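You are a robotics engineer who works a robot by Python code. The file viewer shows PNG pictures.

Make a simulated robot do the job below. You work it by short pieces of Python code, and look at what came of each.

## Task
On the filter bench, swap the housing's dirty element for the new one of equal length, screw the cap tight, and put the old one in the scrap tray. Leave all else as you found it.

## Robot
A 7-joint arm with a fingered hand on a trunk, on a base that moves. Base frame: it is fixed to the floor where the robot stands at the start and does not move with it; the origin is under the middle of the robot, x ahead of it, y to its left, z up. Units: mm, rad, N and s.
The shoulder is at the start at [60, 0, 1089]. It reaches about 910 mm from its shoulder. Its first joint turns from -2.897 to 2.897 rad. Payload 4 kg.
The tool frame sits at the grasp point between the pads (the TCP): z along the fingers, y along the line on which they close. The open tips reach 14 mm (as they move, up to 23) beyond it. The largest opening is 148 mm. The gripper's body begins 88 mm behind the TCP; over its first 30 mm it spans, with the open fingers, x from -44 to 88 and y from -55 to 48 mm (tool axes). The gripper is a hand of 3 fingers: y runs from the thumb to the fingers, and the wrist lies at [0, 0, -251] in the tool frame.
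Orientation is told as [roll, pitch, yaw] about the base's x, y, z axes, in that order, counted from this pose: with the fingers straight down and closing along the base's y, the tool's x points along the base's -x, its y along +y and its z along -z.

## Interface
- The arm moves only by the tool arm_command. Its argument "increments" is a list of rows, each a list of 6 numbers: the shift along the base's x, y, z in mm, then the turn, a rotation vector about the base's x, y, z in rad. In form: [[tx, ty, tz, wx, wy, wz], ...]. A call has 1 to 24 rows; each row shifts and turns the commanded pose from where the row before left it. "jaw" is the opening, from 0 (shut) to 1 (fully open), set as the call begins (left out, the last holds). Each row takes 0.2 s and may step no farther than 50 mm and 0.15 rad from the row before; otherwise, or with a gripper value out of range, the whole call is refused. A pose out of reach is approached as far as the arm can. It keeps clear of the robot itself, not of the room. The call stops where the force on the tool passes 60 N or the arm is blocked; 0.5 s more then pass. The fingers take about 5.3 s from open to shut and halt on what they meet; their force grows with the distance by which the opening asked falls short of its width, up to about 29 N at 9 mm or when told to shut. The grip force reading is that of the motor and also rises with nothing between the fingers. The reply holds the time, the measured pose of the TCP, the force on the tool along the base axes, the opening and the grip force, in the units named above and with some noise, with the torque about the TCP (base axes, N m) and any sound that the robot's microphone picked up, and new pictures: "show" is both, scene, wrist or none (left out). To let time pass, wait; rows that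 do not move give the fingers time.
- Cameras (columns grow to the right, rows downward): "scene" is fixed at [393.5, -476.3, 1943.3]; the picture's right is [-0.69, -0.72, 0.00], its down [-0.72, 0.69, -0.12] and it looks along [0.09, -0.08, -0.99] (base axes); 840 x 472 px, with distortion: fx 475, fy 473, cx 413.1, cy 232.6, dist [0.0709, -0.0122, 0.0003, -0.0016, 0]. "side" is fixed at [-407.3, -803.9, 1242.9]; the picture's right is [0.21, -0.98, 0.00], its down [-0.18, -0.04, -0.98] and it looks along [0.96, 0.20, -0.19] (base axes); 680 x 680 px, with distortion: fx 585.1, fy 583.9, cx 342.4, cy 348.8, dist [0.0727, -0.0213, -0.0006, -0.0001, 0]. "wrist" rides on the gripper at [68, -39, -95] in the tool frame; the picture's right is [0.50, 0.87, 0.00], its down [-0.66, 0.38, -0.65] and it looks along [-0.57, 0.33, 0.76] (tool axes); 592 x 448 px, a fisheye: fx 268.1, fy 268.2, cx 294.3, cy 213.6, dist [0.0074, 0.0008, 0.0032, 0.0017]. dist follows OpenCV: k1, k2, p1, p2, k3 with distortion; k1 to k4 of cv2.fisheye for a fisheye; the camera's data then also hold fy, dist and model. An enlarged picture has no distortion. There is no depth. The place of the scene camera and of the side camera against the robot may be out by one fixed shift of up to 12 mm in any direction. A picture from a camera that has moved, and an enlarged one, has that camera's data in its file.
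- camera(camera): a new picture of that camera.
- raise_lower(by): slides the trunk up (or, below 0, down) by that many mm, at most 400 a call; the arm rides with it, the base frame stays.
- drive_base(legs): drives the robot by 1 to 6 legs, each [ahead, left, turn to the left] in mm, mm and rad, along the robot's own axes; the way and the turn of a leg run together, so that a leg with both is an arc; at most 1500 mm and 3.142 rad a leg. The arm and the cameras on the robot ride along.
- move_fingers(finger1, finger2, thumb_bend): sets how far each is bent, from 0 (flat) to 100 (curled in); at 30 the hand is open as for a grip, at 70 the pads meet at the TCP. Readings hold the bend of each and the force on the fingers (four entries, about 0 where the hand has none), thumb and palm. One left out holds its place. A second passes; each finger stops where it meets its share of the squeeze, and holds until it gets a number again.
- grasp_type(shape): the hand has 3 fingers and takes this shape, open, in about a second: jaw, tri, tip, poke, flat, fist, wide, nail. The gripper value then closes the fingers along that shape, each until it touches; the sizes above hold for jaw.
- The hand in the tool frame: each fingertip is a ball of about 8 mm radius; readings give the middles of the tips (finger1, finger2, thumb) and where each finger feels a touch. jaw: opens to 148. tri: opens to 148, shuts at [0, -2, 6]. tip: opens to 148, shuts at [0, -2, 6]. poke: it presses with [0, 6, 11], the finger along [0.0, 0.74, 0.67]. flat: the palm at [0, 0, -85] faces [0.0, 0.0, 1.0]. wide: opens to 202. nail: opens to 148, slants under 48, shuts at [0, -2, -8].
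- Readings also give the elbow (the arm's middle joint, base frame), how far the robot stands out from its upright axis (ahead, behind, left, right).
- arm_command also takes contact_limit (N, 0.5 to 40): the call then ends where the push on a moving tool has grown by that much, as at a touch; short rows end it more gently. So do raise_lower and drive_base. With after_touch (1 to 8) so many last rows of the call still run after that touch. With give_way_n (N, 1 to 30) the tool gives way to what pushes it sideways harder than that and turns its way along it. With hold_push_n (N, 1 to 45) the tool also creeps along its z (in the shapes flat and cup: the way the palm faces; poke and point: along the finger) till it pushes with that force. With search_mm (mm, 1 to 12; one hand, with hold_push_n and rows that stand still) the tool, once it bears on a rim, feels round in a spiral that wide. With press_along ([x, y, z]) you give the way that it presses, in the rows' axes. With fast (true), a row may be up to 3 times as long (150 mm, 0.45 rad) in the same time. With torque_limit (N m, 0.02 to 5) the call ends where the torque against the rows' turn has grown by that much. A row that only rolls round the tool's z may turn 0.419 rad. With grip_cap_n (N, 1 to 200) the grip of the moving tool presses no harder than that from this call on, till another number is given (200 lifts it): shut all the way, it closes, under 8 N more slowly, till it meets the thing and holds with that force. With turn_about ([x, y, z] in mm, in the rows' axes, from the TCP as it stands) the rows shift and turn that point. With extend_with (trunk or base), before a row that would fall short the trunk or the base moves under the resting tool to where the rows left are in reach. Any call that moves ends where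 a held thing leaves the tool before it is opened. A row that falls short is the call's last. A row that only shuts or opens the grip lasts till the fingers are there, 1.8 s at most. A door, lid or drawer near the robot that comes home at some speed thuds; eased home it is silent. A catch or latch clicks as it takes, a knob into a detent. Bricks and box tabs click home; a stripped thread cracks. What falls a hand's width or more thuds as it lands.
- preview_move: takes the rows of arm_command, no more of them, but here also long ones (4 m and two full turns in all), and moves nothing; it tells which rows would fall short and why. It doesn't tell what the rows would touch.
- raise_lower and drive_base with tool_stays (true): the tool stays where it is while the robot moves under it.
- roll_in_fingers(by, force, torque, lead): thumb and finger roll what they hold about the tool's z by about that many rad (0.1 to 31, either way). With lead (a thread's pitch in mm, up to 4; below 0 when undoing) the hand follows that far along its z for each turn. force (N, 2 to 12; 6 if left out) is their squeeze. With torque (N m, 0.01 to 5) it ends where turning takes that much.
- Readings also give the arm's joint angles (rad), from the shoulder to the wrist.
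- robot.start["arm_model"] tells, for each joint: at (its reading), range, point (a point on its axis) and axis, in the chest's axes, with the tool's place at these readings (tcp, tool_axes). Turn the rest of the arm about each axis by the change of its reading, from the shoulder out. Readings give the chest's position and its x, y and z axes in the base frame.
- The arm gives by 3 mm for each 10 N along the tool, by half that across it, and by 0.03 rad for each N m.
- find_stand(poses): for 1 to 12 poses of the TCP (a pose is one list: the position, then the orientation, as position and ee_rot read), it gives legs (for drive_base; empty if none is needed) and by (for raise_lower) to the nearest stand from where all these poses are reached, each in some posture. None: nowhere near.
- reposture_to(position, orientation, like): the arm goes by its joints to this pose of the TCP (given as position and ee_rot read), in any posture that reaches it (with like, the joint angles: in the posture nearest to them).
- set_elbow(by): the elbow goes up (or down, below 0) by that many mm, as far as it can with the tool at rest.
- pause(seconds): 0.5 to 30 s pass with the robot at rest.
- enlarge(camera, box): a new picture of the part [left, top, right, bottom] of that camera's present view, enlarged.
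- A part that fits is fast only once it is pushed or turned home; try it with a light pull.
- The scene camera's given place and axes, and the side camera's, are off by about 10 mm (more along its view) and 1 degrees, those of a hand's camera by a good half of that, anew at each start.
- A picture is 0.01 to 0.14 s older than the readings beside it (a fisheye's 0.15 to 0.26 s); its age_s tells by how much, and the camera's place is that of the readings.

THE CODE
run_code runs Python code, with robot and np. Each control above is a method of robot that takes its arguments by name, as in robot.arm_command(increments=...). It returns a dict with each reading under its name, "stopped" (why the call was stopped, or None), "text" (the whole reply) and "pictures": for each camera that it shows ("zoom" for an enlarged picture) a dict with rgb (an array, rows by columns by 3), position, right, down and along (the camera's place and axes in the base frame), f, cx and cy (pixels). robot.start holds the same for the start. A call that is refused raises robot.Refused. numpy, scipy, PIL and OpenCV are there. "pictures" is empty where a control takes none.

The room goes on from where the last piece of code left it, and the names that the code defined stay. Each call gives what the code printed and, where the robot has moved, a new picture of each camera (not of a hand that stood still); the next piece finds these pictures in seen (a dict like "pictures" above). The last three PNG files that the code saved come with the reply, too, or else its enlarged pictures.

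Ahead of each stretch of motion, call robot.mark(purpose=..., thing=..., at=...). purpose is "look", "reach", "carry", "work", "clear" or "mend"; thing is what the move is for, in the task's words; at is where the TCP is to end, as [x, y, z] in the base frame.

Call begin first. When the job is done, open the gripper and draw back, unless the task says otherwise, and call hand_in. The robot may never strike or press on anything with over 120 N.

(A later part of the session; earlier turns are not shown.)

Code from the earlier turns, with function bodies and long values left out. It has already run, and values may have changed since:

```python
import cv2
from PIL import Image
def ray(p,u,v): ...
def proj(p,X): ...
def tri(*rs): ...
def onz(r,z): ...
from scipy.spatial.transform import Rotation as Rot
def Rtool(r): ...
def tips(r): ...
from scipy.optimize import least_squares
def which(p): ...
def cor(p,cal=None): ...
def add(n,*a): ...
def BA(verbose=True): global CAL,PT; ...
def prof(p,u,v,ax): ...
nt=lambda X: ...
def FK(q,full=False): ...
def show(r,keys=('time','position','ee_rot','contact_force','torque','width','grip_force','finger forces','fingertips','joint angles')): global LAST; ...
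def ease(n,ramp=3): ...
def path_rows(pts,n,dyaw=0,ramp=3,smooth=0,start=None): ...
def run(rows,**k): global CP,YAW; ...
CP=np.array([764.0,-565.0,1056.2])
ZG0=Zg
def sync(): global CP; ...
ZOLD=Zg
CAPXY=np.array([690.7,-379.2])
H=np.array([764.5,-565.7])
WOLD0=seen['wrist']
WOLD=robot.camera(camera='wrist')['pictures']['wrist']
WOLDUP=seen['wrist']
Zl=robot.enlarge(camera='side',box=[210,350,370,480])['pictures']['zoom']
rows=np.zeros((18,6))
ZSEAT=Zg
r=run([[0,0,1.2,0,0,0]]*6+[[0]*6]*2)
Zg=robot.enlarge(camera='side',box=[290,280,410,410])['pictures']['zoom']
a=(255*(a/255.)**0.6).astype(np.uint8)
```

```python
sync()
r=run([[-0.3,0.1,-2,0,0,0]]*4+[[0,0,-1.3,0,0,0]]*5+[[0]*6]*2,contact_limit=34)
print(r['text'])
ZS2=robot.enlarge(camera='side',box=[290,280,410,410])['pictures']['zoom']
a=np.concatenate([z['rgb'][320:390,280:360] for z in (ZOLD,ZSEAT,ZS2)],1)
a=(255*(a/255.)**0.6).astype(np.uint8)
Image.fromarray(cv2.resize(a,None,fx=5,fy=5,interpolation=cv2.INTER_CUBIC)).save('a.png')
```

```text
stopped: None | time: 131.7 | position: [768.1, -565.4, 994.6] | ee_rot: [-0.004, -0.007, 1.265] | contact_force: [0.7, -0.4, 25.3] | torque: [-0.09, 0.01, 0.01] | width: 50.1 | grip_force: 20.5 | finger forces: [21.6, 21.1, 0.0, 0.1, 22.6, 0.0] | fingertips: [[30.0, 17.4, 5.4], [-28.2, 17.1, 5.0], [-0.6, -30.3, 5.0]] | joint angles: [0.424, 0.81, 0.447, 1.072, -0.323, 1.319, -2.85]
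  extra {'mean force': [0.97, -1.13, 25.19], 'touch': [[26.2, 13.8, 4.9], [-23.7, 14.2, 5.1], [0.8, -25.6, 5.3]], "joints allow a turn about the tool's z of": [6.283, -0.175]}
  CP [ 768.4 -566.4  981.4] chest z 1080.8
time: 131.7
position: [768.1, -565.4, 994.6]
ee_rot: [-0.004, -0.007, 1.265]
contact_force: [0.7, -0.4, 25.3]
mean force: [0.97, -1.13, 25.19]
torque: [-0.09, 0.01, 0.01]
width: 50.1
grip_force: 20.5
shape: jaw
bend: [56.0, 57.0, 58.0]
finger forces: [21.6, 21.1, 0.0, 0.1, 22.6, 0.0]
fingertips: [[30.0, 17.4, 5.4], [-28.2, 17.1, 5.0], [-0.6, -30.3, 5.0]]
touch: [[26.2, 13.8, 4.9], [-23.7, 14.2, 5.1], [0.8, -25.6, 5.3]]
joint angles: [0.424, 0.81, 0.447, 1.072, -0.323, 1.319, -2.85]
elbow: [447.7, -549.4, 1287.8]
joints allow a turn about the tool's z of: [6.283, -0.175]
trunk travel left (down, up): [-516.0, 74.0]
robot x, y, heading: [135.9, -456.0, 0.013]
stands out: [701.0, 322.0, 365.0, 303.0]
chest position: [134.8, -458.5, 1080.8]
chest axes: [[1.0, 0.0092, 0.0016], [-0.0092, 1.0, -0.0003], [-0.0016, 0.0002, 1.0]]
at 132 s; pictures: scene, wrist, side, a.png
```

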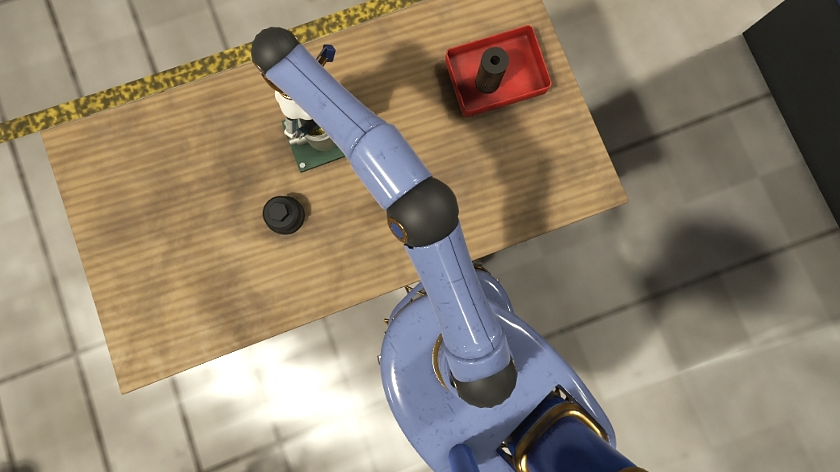

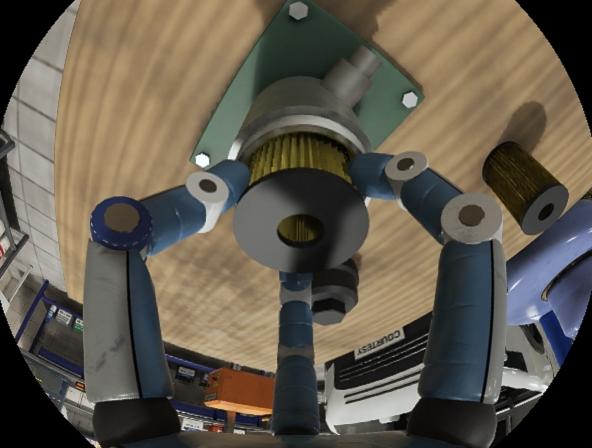

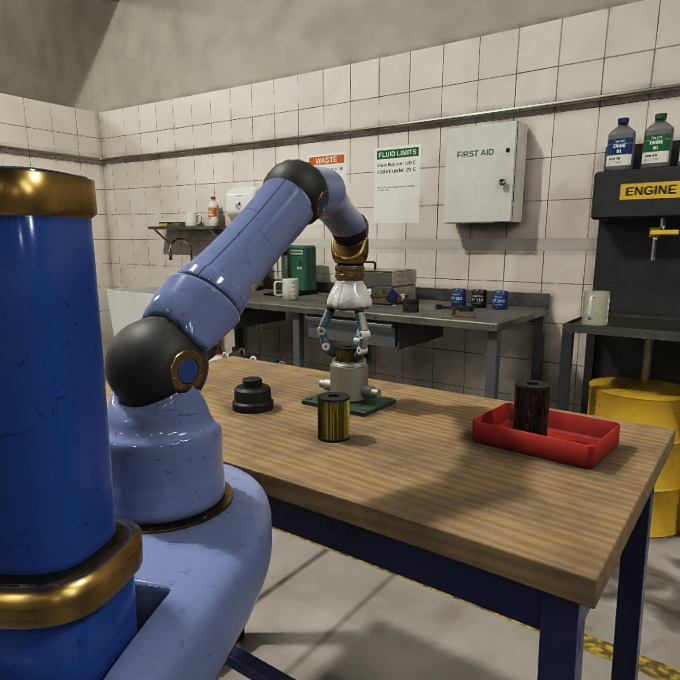

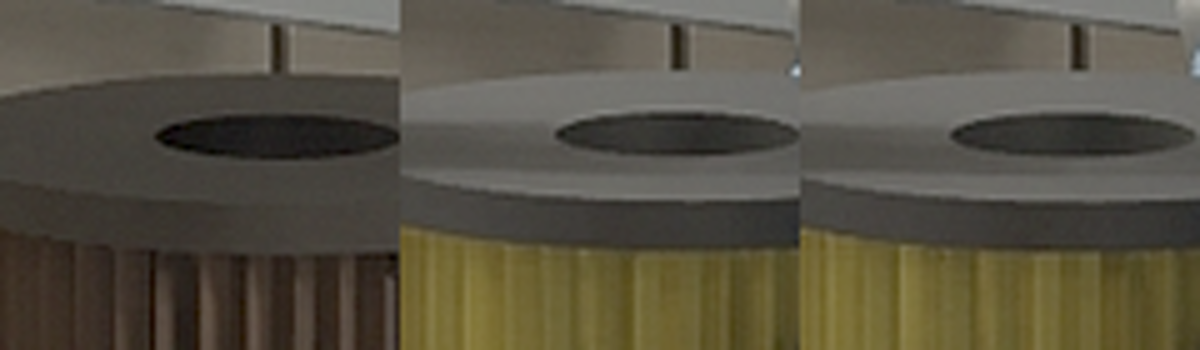

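```python
r=run([[0,0,3,0,0,0]]*4+[[0,0,1.1,0,0,0]]*3+[[0]*6]*2)
Zg=robot.enlarge(camera='side',box=[290,280,410,410])['pictures']['zoom']
a=np.concatenate([z['rgb'][320:390,280:360] for z in (ZOLD,ZS2,Zg)],1)
a=(255*(a/255.)**0.6).astype(np.uint8)
Image.fromarray(cv2.resize(a,None,fx=5,fy=5,interpolation=cv2.INTER_CUBIC)).save('a.png')
a=np.concatenate([w['rgb'][150:280,220:375] for w in (WOLD0,WOLD,WOLDUP)],1)
Image.fromarray(cv2.resize(a,None,fx=3,fy=3,interpolation=cv2.INTER_CUBIC)).save('b.png')
```

```text
stopped: None | time: 133.6 | position: [766.6, -565.3, 997.8] | ee_rot: [0.006, -0.008, 1.267] | contact_force: [0.1, -0.5, -0.8] | torque: [0.0, -0.04, 0.0] | width: 49.6 | grip_force: 20.1 | finger forces: [19.2, 19.5, 0.1, 0.0, 19.5, 0.1] | fingertips: [[30.0, 17.4, 5.4], [-28.2, 17.1, 5.0], [0.3, -28.0, 5.6]] | joint angles: [0.424, 0.806, 0.449, 1.065, -0.321, 1.339, -2.852]
  extra {'mean force': [0.11, -0.09, -1.08], 'touch': [[25.8, 14.9, 4.9], [-23.9, 15.2, 4.9], [0.1, -24.8, 5.0]], "joints allow a turn about the tool's z of": [6.283, -0.175]}
  CP [ 768.4 -566.4  996.7] chest z 1080.6
at 134 s; pictures: scene, wrist, side, a.png, b.png
```

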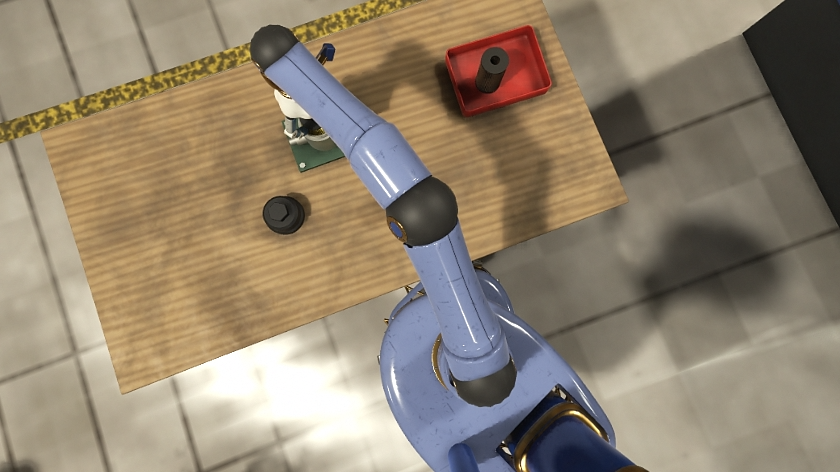

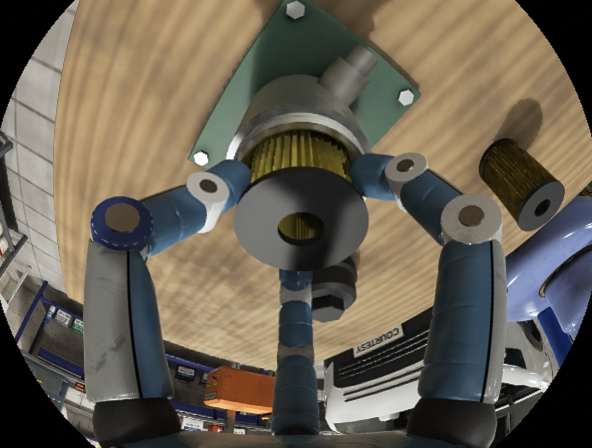

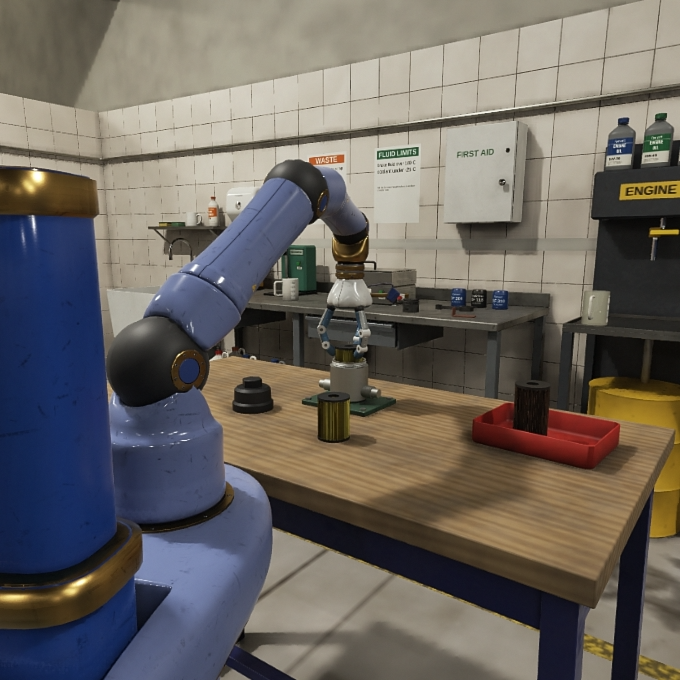

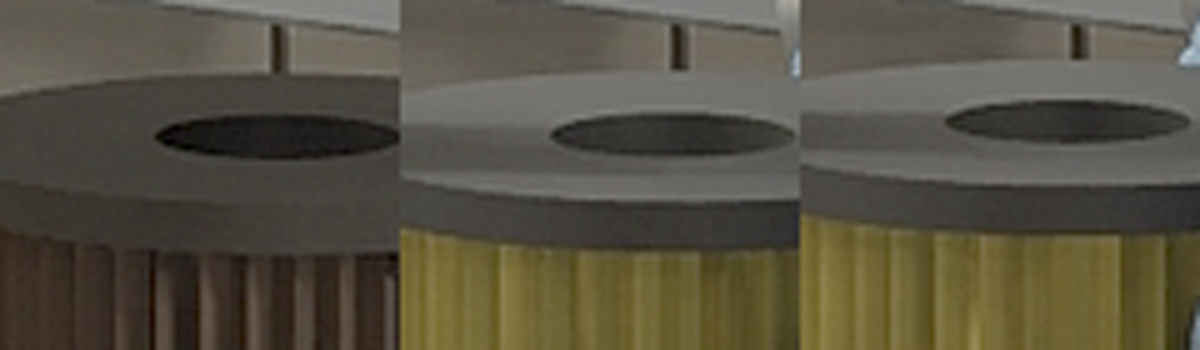

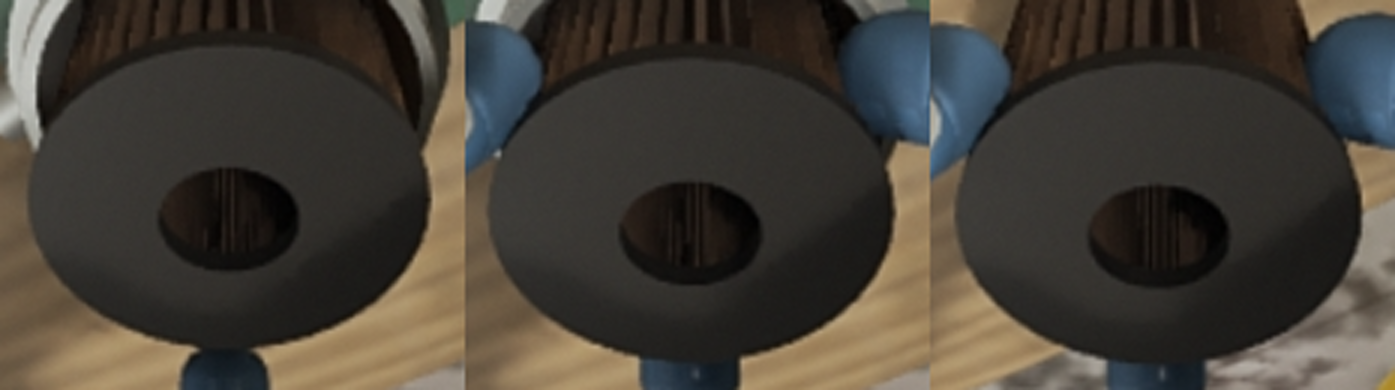

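```python
r=run([[0.3,-0.3,-1.2,0,0,0]]*2)
robot.mark(purpose='clear',thing='new element of equal length',at=[CP[0],CP[1],1045])
r=run(np.zeros((1,6)),jaw=0.56);sync()
Zg=robot.enlarge(camera='side',box=[290,280,410,410])['pictures']['zoom']
a=np.concatenate([z['rgb'][320:390,280:360] for z in (ZOLD,Zg)],1)
Image.fromarray(cv2.resize((255*(a/255.)**0.6).astype(np.uint8),None,fx=5,fy=5,interpolation=cv2.INTER_CUBIC)).save('a.png')
robot.mark(purpose='reach',thing='housing cap',at=[*CAPXY,916])
rows=path_rows([[CP[0],CP[1],1048],[*(CAPXY+[20,-50]),1040],[*CAPXY,975]],14,dyaw=0,smooth=22)
rows[:,3]-=0.008/14;rows[:,4]+=0.004/14
r=run(rows,jaw=0.66,grip_cap_n=200)
Zh=robot.enlarge(camera='wrist',box=[170,40,420,280])['pictures']['zoom']
Image.fromarray(Zh['rgb']).save('b.png')
print(proj(cor(Zh),[*CAPXY,940.8]))
```

```text
stopped: None | time: 134.2 | position: [768.3, -565.3, 996.3] | ee_rot: [0.006, -0.006, 1.263] | contact_force: [0.1, -0.9, 0.1] | torque: [0.03, -0.03, 0.0] | width: 49.7 | grip_force: 20.2 | finger forces: [19.4, 19.5, 0.1, 0.1, 19.3, 0.0] | fingertips: [[30.0, 17.4, 5.4], [-28.2, 17.1, 5.0], [0.3, -28.0, 5.6]] | joint angles: [0.422, 0.813, 0.447, 1.056, -0.321, 1.34, -2.852]
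  extra {'touch': [[26.8, 14.9, 5.2], [-23.6, 13.9, 5.2], [0.1, -25.0, 4.7]], "joints allow a turn about the tool's z of": [6.283, -0.175]}
  CP [ 769.  -567.   994.3] chest z 1080.7
stopped: None | time: 135.6 | position: [769.5, -564.7, 994.7] | ee_rot: [0.006, -0.006, 1.264] | contact_force: [-0.1, 1.0, 0.4] | torque: [0.02, 0.0, -0.03] | width: 82.2 | grip_force: 0.0 | finger forces: [0.1, 0.0, 0.1, 0.0, 0.0, 0.0] | fingertips: [[42.9, 25.1, 4.8], [-42.2, 23.6, 3.8], [0.3, -48.9, 6.1]] | joint angles: [0.422, 0.815, 0.447, 1.056, -0.321, 1.339, -2.852]
  extra {'mean force': [-0.12, -0.04, 0.8], "joints allow a turn about the tool's z of": [6.283, -0.175]}
  CP [ 769.  -567.   994.3] chest z 1080.6
stopped: None | time: 138.8 | position: [690.5, -378.6, 973.7] | ee_rot: [0.014, -0.001, 1.271] | contact_force: [0.6, -0.5, -0.8] | torque: [0.03, 0.04, 0.0] | width: 95.6 | grip_force: 0.0 | finger forces: [0.1, 0.0, 0.1, 0.0, 0.0, 0.1] | fingertips: [[49.3, 28.5, 4.6], [-48.9, 28.9, 5.7], [0.6, -57.8, 5.9]] | joint angles: [0.208, 0.586, 0.508, 1.543, -0.298, 1.101, -2.466]
  extra {"joints allow a turn about the tool's z of": [6.283, -1.047]}
  CP [ 690.7 -379.2  975. ] chest z 1080.6
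[[297.586 355.516]]
at 139 s; pictures: scene, wrist, side, a.png, b.png
```

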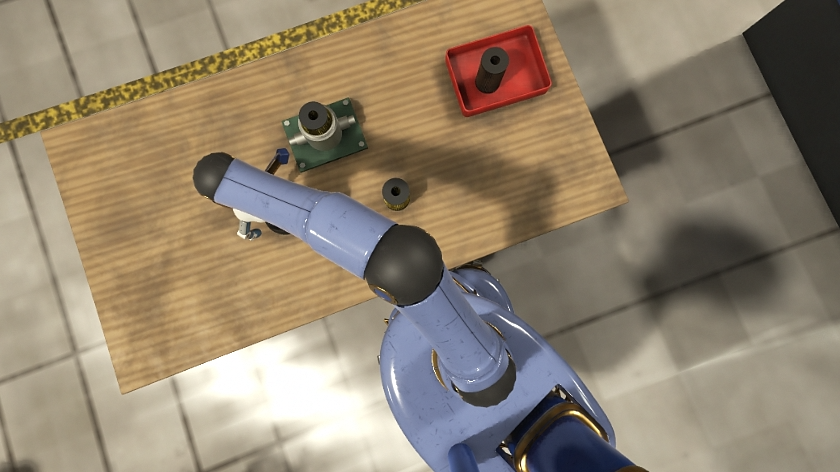

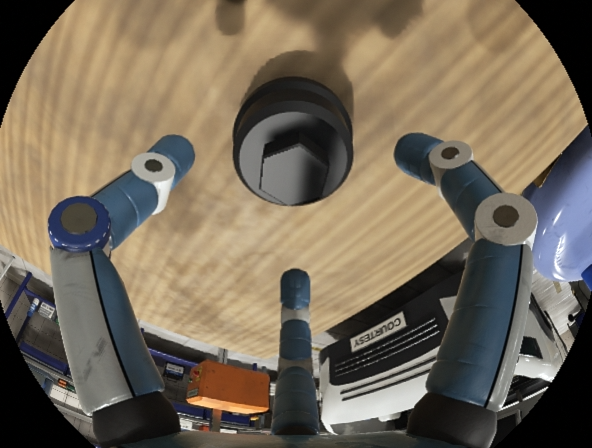

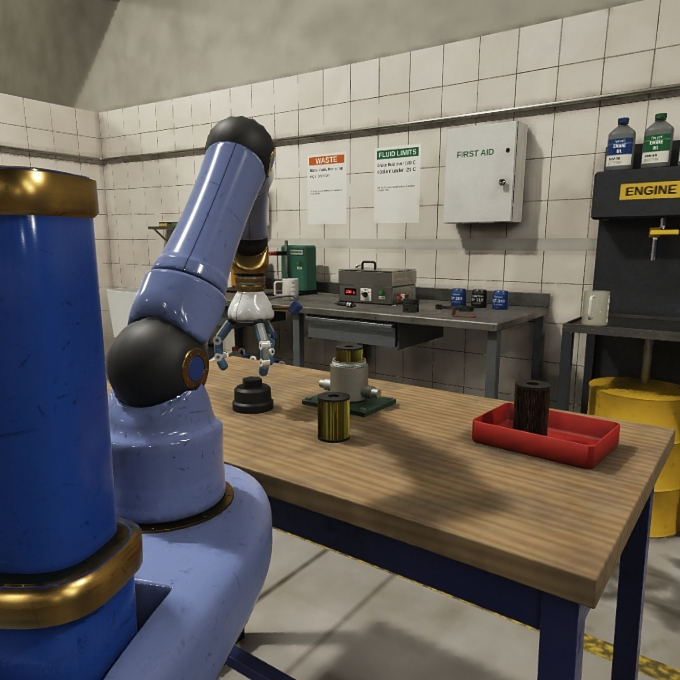

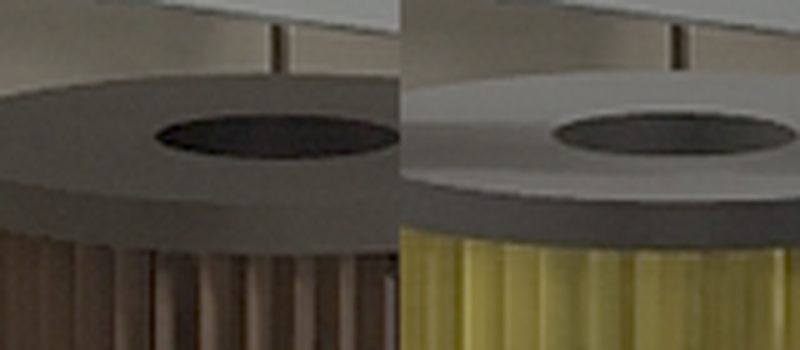

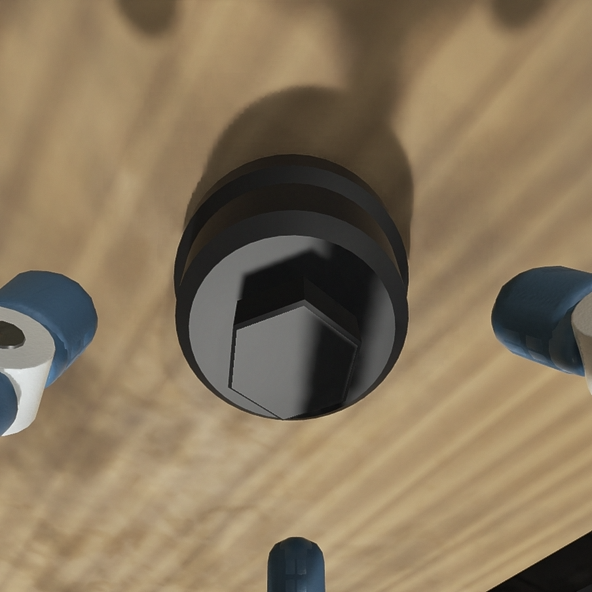

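```python
X,res=tri(ray(cor(Zh),293.6,367),ray(cor(Zl),181,185));print(X,res,onz(ray(cor(Zh),293.6,367),940.5))
def level(r):
    z=Rot.from_euler('xyz',r['ee_rot']).apply([0,0,1]);return np.cross(z,[0,0,1])
sync();tgt=0.5*(X[:2]+CAPXY)
assert np.linalg.norm(X[:2]-CAPXY)<6
rows=path_rows([[*tgt,916]],6,dyaw=0.0,ramp=2);rows[:,3:5]+=level(LAST)[:2]/6
r=run(rows,contact_limit=10)
Zh=robot.enlarge(camera='wrist',box=[170,60,420,300])['pictures']['zoom']
```

```text
[ 691.5 -377.7  942.5] [1.2, 1.2] [ 690.9 -375.   940.5]
stopped: None | time: 141.6 | position: [690.2, -380.3, 917.3] | ee_rot: [-0.003, 0.001, 1.271] | contact_force: [-0.2, -0.9, -0.3] | torque: [0.01, -0.01, 0.02] | width: 95.6 | grip_force: 0.1 | finger forces: [0.0, 0.0, 0.0, 0.1, 0.1, 0.0] | fingertips: [[49.3, 28.5, 4.6], [-48.9, 28.9, 5.7], [0.6, -57.8, 5.9]] | joint angles: [0.192, 0.654, 0.475, 1.625, -0.353, 0.946, -2.428]
  extra {"joints allow a turn about the tool's z of": [6.283, -1.047]}
  CP [ 691.1 -378.4  916. ] chest z 1080.6
at 142 s; pictures: scene, wrist, side, 172_zoom.png
```

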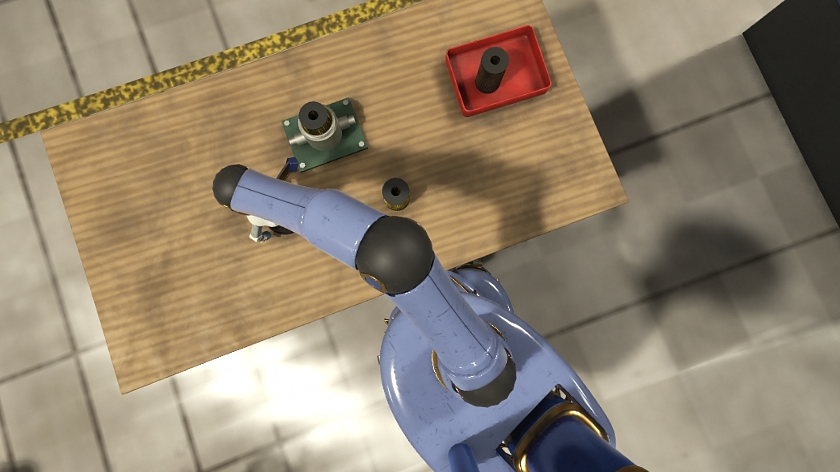

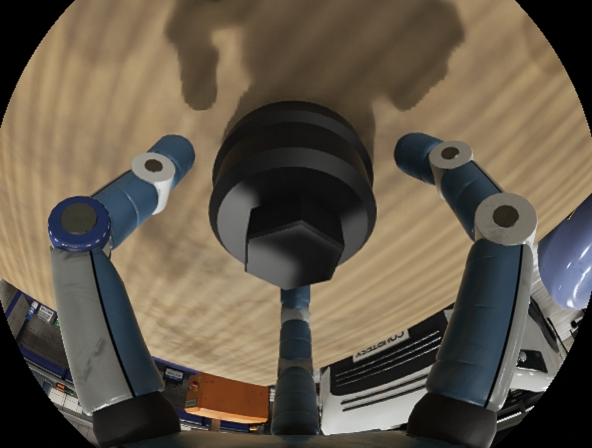

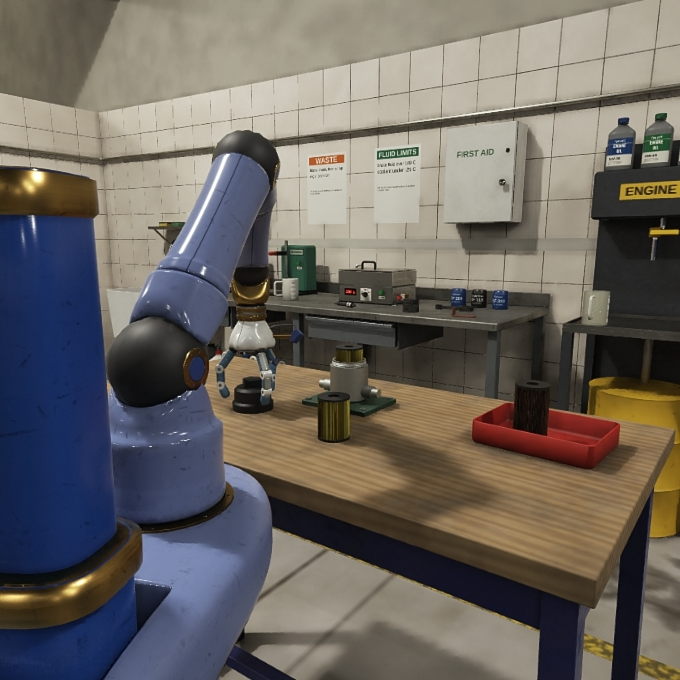

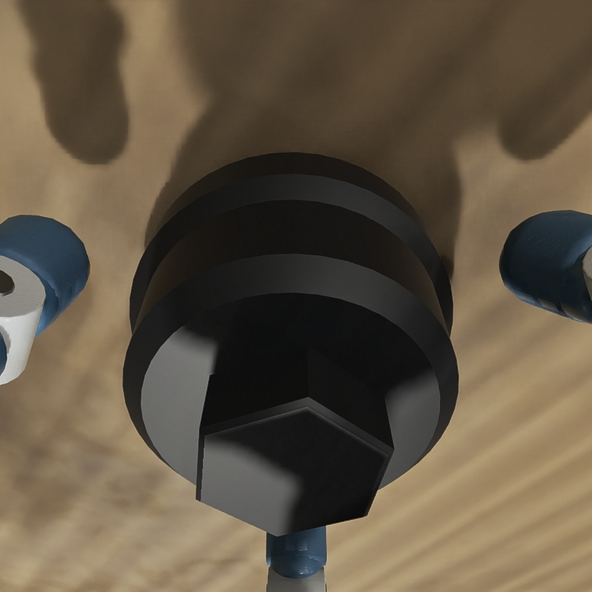

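```python
r=run([[1,1.5,-0.5,0,0,0]]+[[0]*6]*7,jaw=0.0)
assert 60<r['width']<76 and r['grip_force']>22
WC2=robot.camera(camera='wrist')['pictures']['wrist'];RC2=r;sync()
robot.mark(purpose='carry',thing='housing cap',at=[*H,1011])
rows=path_rows([[CP[0],CP[1],1050],[*(CP[:2]+[12,-30]),1066],[*(H+[-6,15]),1066],[H[0]+.3,H[1],1052]],16,dyaw=0,smooth=22)
t=robot.preview_move(increments=rows.tolist())['text'];print(t);print((CP+np.cumsum(rows[:,:3],0)).round())
assert t.startswith('every')
r=run(rows)
Zg=robot.enlarge(camera='side',box=[290,280,410,410])['pictures']['zoom']
Zh=robot.enlarge(camera='wrist',box=[180,40,410,280])['pictures']['zoom']
Zj=robot.enlarge(camera='scene',box=[270,80,390,185])['pictures']['zoom']
```

```text
stopped: None | time: 143.3 | position: [691.3, -378.7, 918.6] | ee_rot: [-0.003, -0.001, 1.271] | contact_force: [0.2, -0.1, 0.9] | torque: [-0.01, 0.04, 0.0] | width: 67.6 | grip_force: 29.1 | finger forces: [25.5, 25.7, 0.1, 0.0, 25.9, 0.0] | fingertips: [[36.6, 21.9, 4.6], [-35.9, 20.3, 6.3], [0.5, -40.9, 4.2]] | joint angles: [0.187, 0.656, 0.475, 1.618, -0.353, 0.949, -2.424]
  extra {'mean force': [0.2, 0.1, 0.0], 'touch': [[31.9, 19.4, 6.3], [-33.6, 19.3, 6.6], [-0.4, -35.5, 6.2]], "joints allow a turn about the tool's z of": [6.283, -1.047]}
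  CP [ 692.1 -377.   915.5] chest z 1080.6
every row is in reach
fingertips at the last pose, as now bent (base frame): [[733.0, -594.0, 1046.0], [755.0, -525.0, 1045.0], [803.0, -578.0, 1046.0]]
[[ 691. -379.  927.]
 [ 691. -379.  943.]
 [ 691. -379.  967.]
 [ 691. -379.  992.]
 [ 691. -379. 1016.]
 [ 692. -380. 1040.]
 [ 696. -392. 1056.]
 [ 705. -412. 1064.]
 [ 713. -434. 1066.]
 [ 722. -457. 1066.]
 [ 731. -480. 1066.]
 [ 740. -503. 1066.]
 [ 749. -525. 1066.]
 [ 757. -547. 1063.]
 [ 762. -560. 1057.]
 [ 765. -566. 1052.]]
stopped: None | time: 146.9 | position: [763.8, -565.3, 1050.3] | ee_rot: [-0.002, -0.001, 1.271] | contact_force: [0.2, 0.1, -1.0] | torque: [0.0, 0.02, -0.03] | width: 67.7 | grip_force: 29.1 | finger forces: [27.0, 26.0, 0.0, 0.0, 25.4, 0.0] | fingertips: [[37.2, 20.8, 5.3], [-35.7, 22.1, 6.1], [0.0, -39.7, 5.4]] | joint angles: [0.419, 0.764, 0.468, 0.972, -0.319, 1.464, -2.869]
  extra {'touch': [[32.7, 19.1, 6.5], [-32.1, 18.6, 6.0], [-0.1, -36.3, 6.1]], "joints allow a turn about the tool's z of": [6.283, -0.175]}
  CP [ 764.8 -565.7 1052. ] chest z 1080.6
at 147 s; pictures: scene, wrist, side, 178_zoom.png, 179_zoom.png, 180_zoom.png
```

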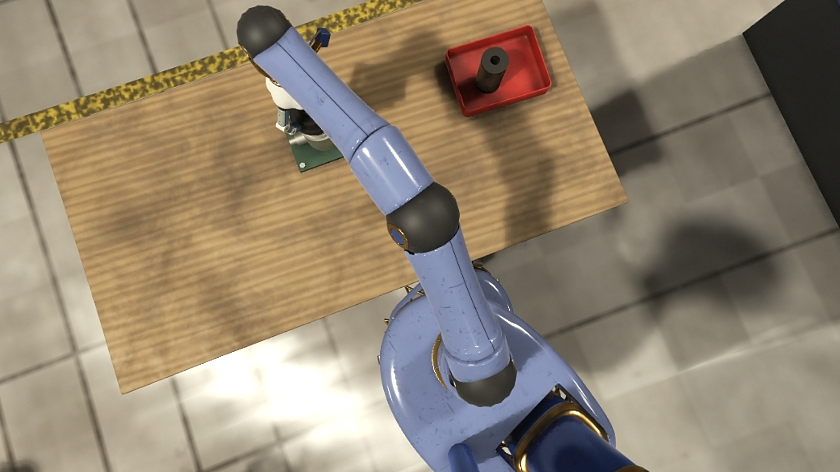

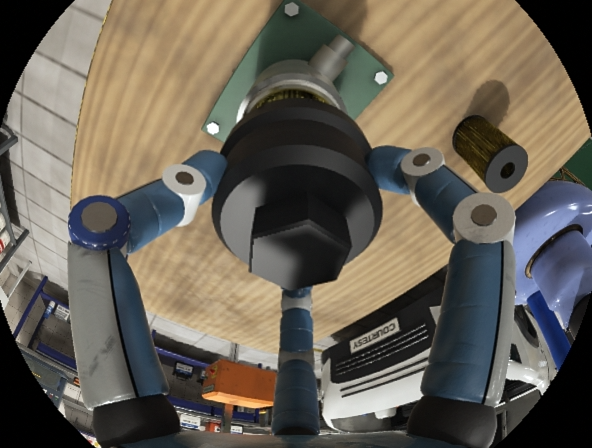

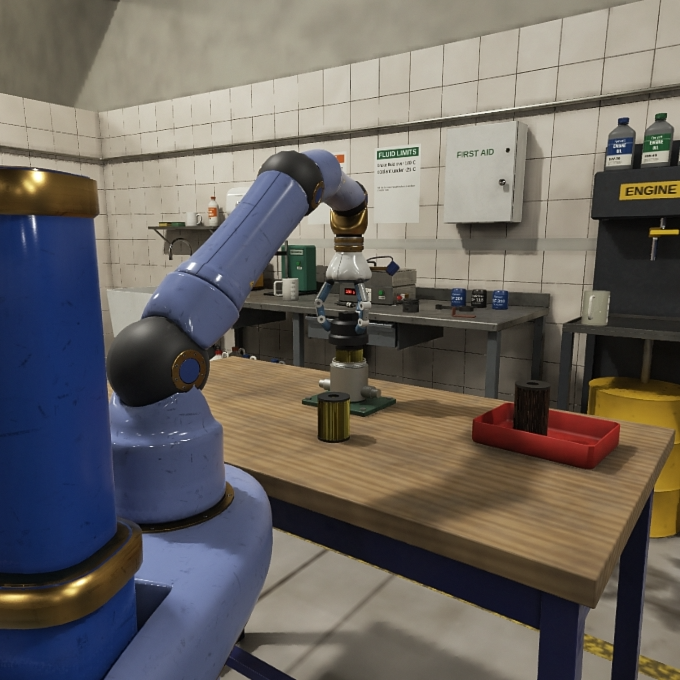

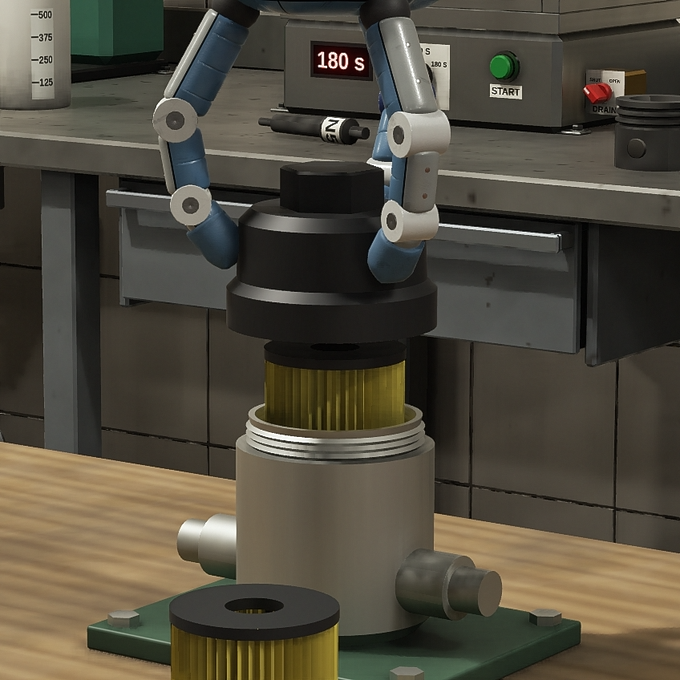

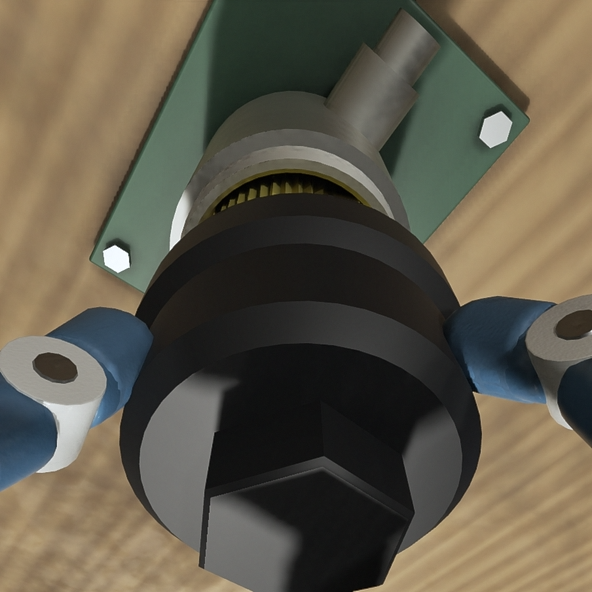

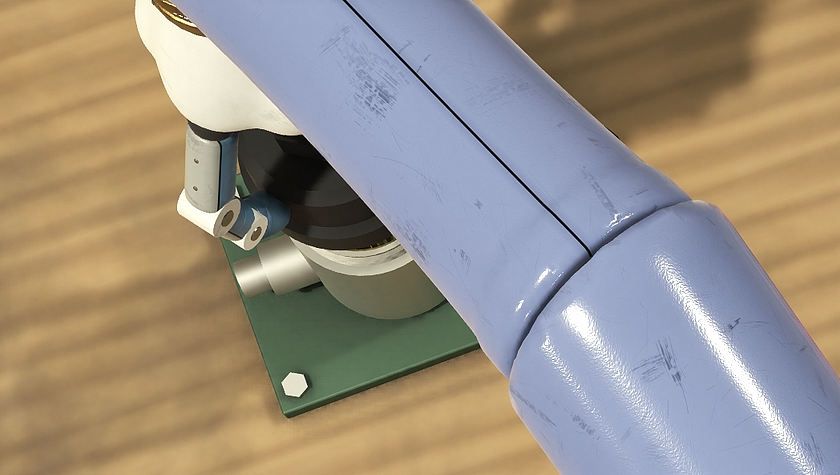

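```python
def circ(p,c,r,z,n=72):
    a=np.linspace(0,2*np.pi,n,endpoint=False)
    return proj(cor(p),np.stack([c[0]+r*np.cos(a),c[1]+r*np.sin(a),np.full(n,z)],1))
def fitc(p,uvs,r,z0):
    f=lambda x:[np.linalg.norm((lambda o,d:(o+d*(x[2]-o[2])/d[2]))(*ray(cor(p),*uv))[:2]-x[:2])-r for uv in uvs]
    s=least_squares(f,[*H,z0]);return s.x.round(1),np.round(s.fun,2)
print('b1',proj(cor(Zh),PT['b1']),onz(ray(cor(Zh),495,129),PT['b1'][2])-PT['b1'])
print('cap top',fitc(Zh,[(140,462),(462,450),(300,344),(180,377),(420,378),(170,533),(440,519)],31.5,1058))
print('shoulder',fitc(Zh,[(169,240),(290,129),(409,225),(200,168),(378,165)],40,964))
print('bore',fitc(Zh,[(213,208),(290,171),(363,203),(250,180),(330,180)],32.3,975))
print([onz(ray(cor(Zh),*uv),PT['b1'][2]) for uv in [(495,129),(117,257.5)]],np.mean([onz(ray(cor(Zh),*uv),PT['b1'][2]) for uv in [(495,129),(117,257.5)]],0),(PT['b2']+PT['b3'])/2)
print([prof(Zg,*uv,H) for uv in [(227,305),(437,305),(238,225),(424,225)]],[prof(ZG0,*uv,H) for uv in [(232,420),(440,420)]])
```

```text
b1 [[496.103 141.39 ]] [ 2.42  -3.955  0.019]
cap top (array([ 763.1, -564.8, 1063.7]), array([-0.4 ,  0.07, -0.49,  0.52,  0.24,  0.18, -0.13]))
shoulder (array([ 766.3, -568.2,  964.1]), array([ 0.03, -0.09, -0.1 , -0.02,  0.17]))
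bore (array([ 765.6, -565.2,  966.2]), array([ 0.01,  0.11,  0.02, -0.07, -0.07]))
[array([ 692.8, -612.6,  893.1]), array([ 839.5, -526.5,  893.1])] [ 766.15 -569.55  893.1 ] [ 764.499 -565.162  893.065]
[(-43.7, 1020.5), (40.0, 1020.7), (-39.2, 1052.7), (34.5, 1052.8)] [(-41.9, 973.7), (41.6, 973.9)]
at 147 s; pictures: none, as the robot has not moved
```

```python
sync()
rows=np.zeros((17,6));rows[:7,2]=-4.6;rows[7:,2]=-1.2
rows[:3,0]=2.6/3;rows[:3,1]=-1.3/3
r=run(rows,contact_limit=6)
print(r['text'])
Zg=robot.enlarge(camera='side',box=[290,280,410,410])['pictures']['zoom']
```

```text
stopped: stopped in row 17: the force on the tool changed by as much as was asked; the commanded pose now lies on the row's line, as far along as the tool got | time: 150.7 | position: [766.6, -566.6, 1012.0] | ee_rot: [-0.005, 0.001, 1.271] | contact_force: [0.3, -0.7, 0.4] | torque: [-0.02, -0.03, -0.04] | width: 67.5 | grip_force: 28.8 | finger forces: [27.9, 27.6, 0.0, 0.1, 25.3, 0.0] | fingertips: [[35.8, 21.7, 5.5], [-35.7, 22.1, 6.1], [0.0, -39.7, 5.4]] | joint angles: [0.429, 0.787, 0.459, 1.056, -0.33, 1.36, -2.857]
  extra {'touch': [[32.4, 19.9, 6.2], [-32.5, 19.4, 5.2], [-0.3, -34.9, 5.6]], "joints allow a turn about the tool's z of": [6.283, -0.175], 'stopped in row 17': "the force on the tool changed by as much as was asked; the commanded pose now lies on the row's line, as far along as the tool got"}
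  CP [ 766.6 -566.6 1012. ] chest z 1080.6
time: 150.7
position: [766.6, -566.6, 1012.0]
ee_rot: [-0.005, 0.001, 1.271]
contact_force: [0.3, -0.7, 0.4]
torque: [-0.02, -0.03, -0.04]
width: 67.5
grip_force: 28.8
shape: jaw
bend: [52.0, 52.0, 52.0]
finger forces: [27.9, 27.6, 0.0, 0.1, 25.3, 0.0]
fingertips: [[35.8, 21.7, 5.5], [-35.7, 22.1, 6.1], [0.0, -39.7, 5.4]]
touch: [[32.4, 19.9, 6.2], [-32.5, 19.4, 5.2], [-0.3, -34.9, 5.6]]
joint angles: [0.429, 0.787, 0.459, 1.056, -0.33, 1.36, -2.857]
elbow: [445.5, -548.7, 1292.4]
joints allow a turn about the tool's z of: [6.283, -0.175]
trunk travel left (down, up): [-516.0, 74.0]
robot x, y, heading: [135.9, -456.0, 0.013]
stands out: [705.0, 322.0, 365.0, 303.0]
chest position: [136.7, -458.4, 1080.6]
chest axes: [[1.0, 0.0092, 0.0], [-0.0092, 1.0, 0.0], [0.0, 0.0, 1.0]]
stopped in row 17: the force on the tool changed by as much as was asked; the commanded pose now lies on the row's line, as far along as the tool got
at 151 s; pictures: scene, wrist, side, 183_zoom.png
```

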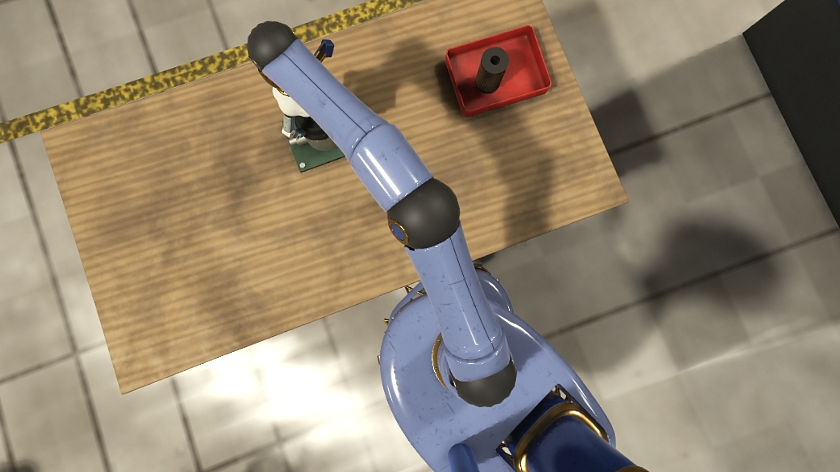

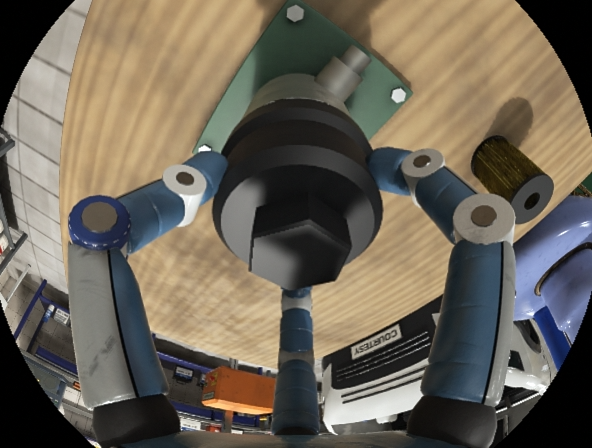

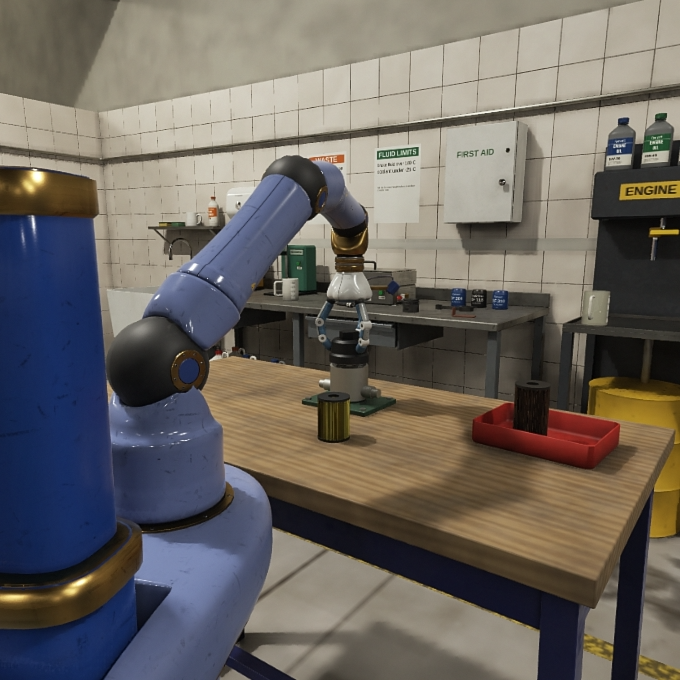

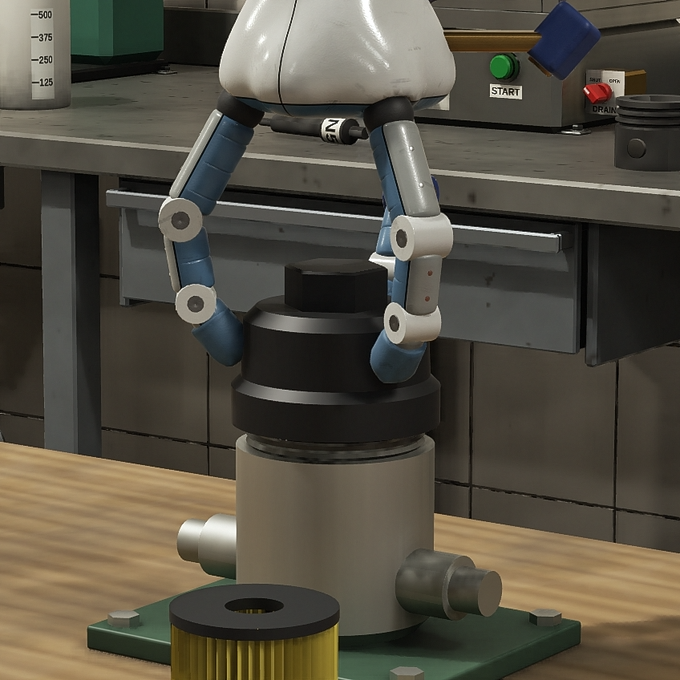

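```python
robot.mark(purpose='work',thing='housing cap',at=[765.5,-566,1008])
rows=np.zeros((22,6));rows[:,5]=-0.145;rows[0,5]=-0.03;rows[1,5]=-0.08;rows[:,2]=rows[:,5]/6.283*3;rows[:2,2]-=1.2
rows[4:,0]-=1.6/18;rows[4:,1]+=0.6/18
ON=-rows[:,5].sum()
r=run(rows,torque_limit=0.8)
print(r['text'])
Zg=robot.enlarge(camera='side',box=[290,280,410,410])['pictures']['zoom']
```

```text
stopped: None | time: 155.4 | position: [763.3, -566.7, 1010.5] | ee_rot: [-0.007, 0.003, -1.74] | contact_force: [-4.2, 2.7, 5.2] | torque: [0.13, 0.14, 0.04] | width: 67.3 | grip_force: 28.8 | finger forces: [27.0, 26.3, 0.0, 0.0, 27.8, 0.0] | fingertips: [[37.3, 21.3, 5.0], [-35.8, 21.5, 4.5], [0.2, -40.0, 4.7]] | joint angles: [0.134, 0.759, -0.126, 1.051, 0.091, 1.344, -0.072]
  extra {'touch': [[33.4, 19.0, 7.0], [-32.6, 19.1, 6.0], [0.2, -36.2, 6.5]], "joints allow a turn about the tool's z of": [3.316, -3.316]}
  CP [ 765.  -566.  1008.2] chest z 1080.9
time: 155.4
position: [763.3, -566.7, 1010.5]
ee_rot: [-0.007, 0.003, -1.74]
contact_force: [-4.2, 2.7, 5.2]
torque: [0.13, 0.14, 0.04]
width: 67.3
grip_force: 28.8
shape: jaw
bend: [52.0, 52.0, 52.0]
finger forces: [27.0, 26.3, 0.0, 0.0, 27.8, 0.0]
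fingertips: [[37.3, 21.3, 5.0], [-35.8, 21.5, 4.5], [0.2, -40.0, 4.7]]
touch: [[33.4, 19.0, 7.0], [-32.6, 19.1, 6.0], [0.2, -36.2, 6.5]]
joint angles: [0.134, 0.759, -0.126, 1.051, 0.091, 1.344, -0.072]
elbow: [452.5, -492.9, 1301.0]
joints allow a turn about the tool's z of: [3.316, -3.316]
trunk travel left (down, up): [-516.0, 74.0]
robot x, y, heading: [135.9, -455.9, 0.013]
stands out: [683.0, 322.0, 365.0, 303.0]
chest position: [135.4, -458.0, 1080.9]
chest axes: [[1.0, 0.0095, 0.0007], [-0.0095, 1.0, -0.0005], [-0.0007, 0.0005, 1.0]]
at 155 s; pictures: scene, wrist, side, 186_zoom.png
```

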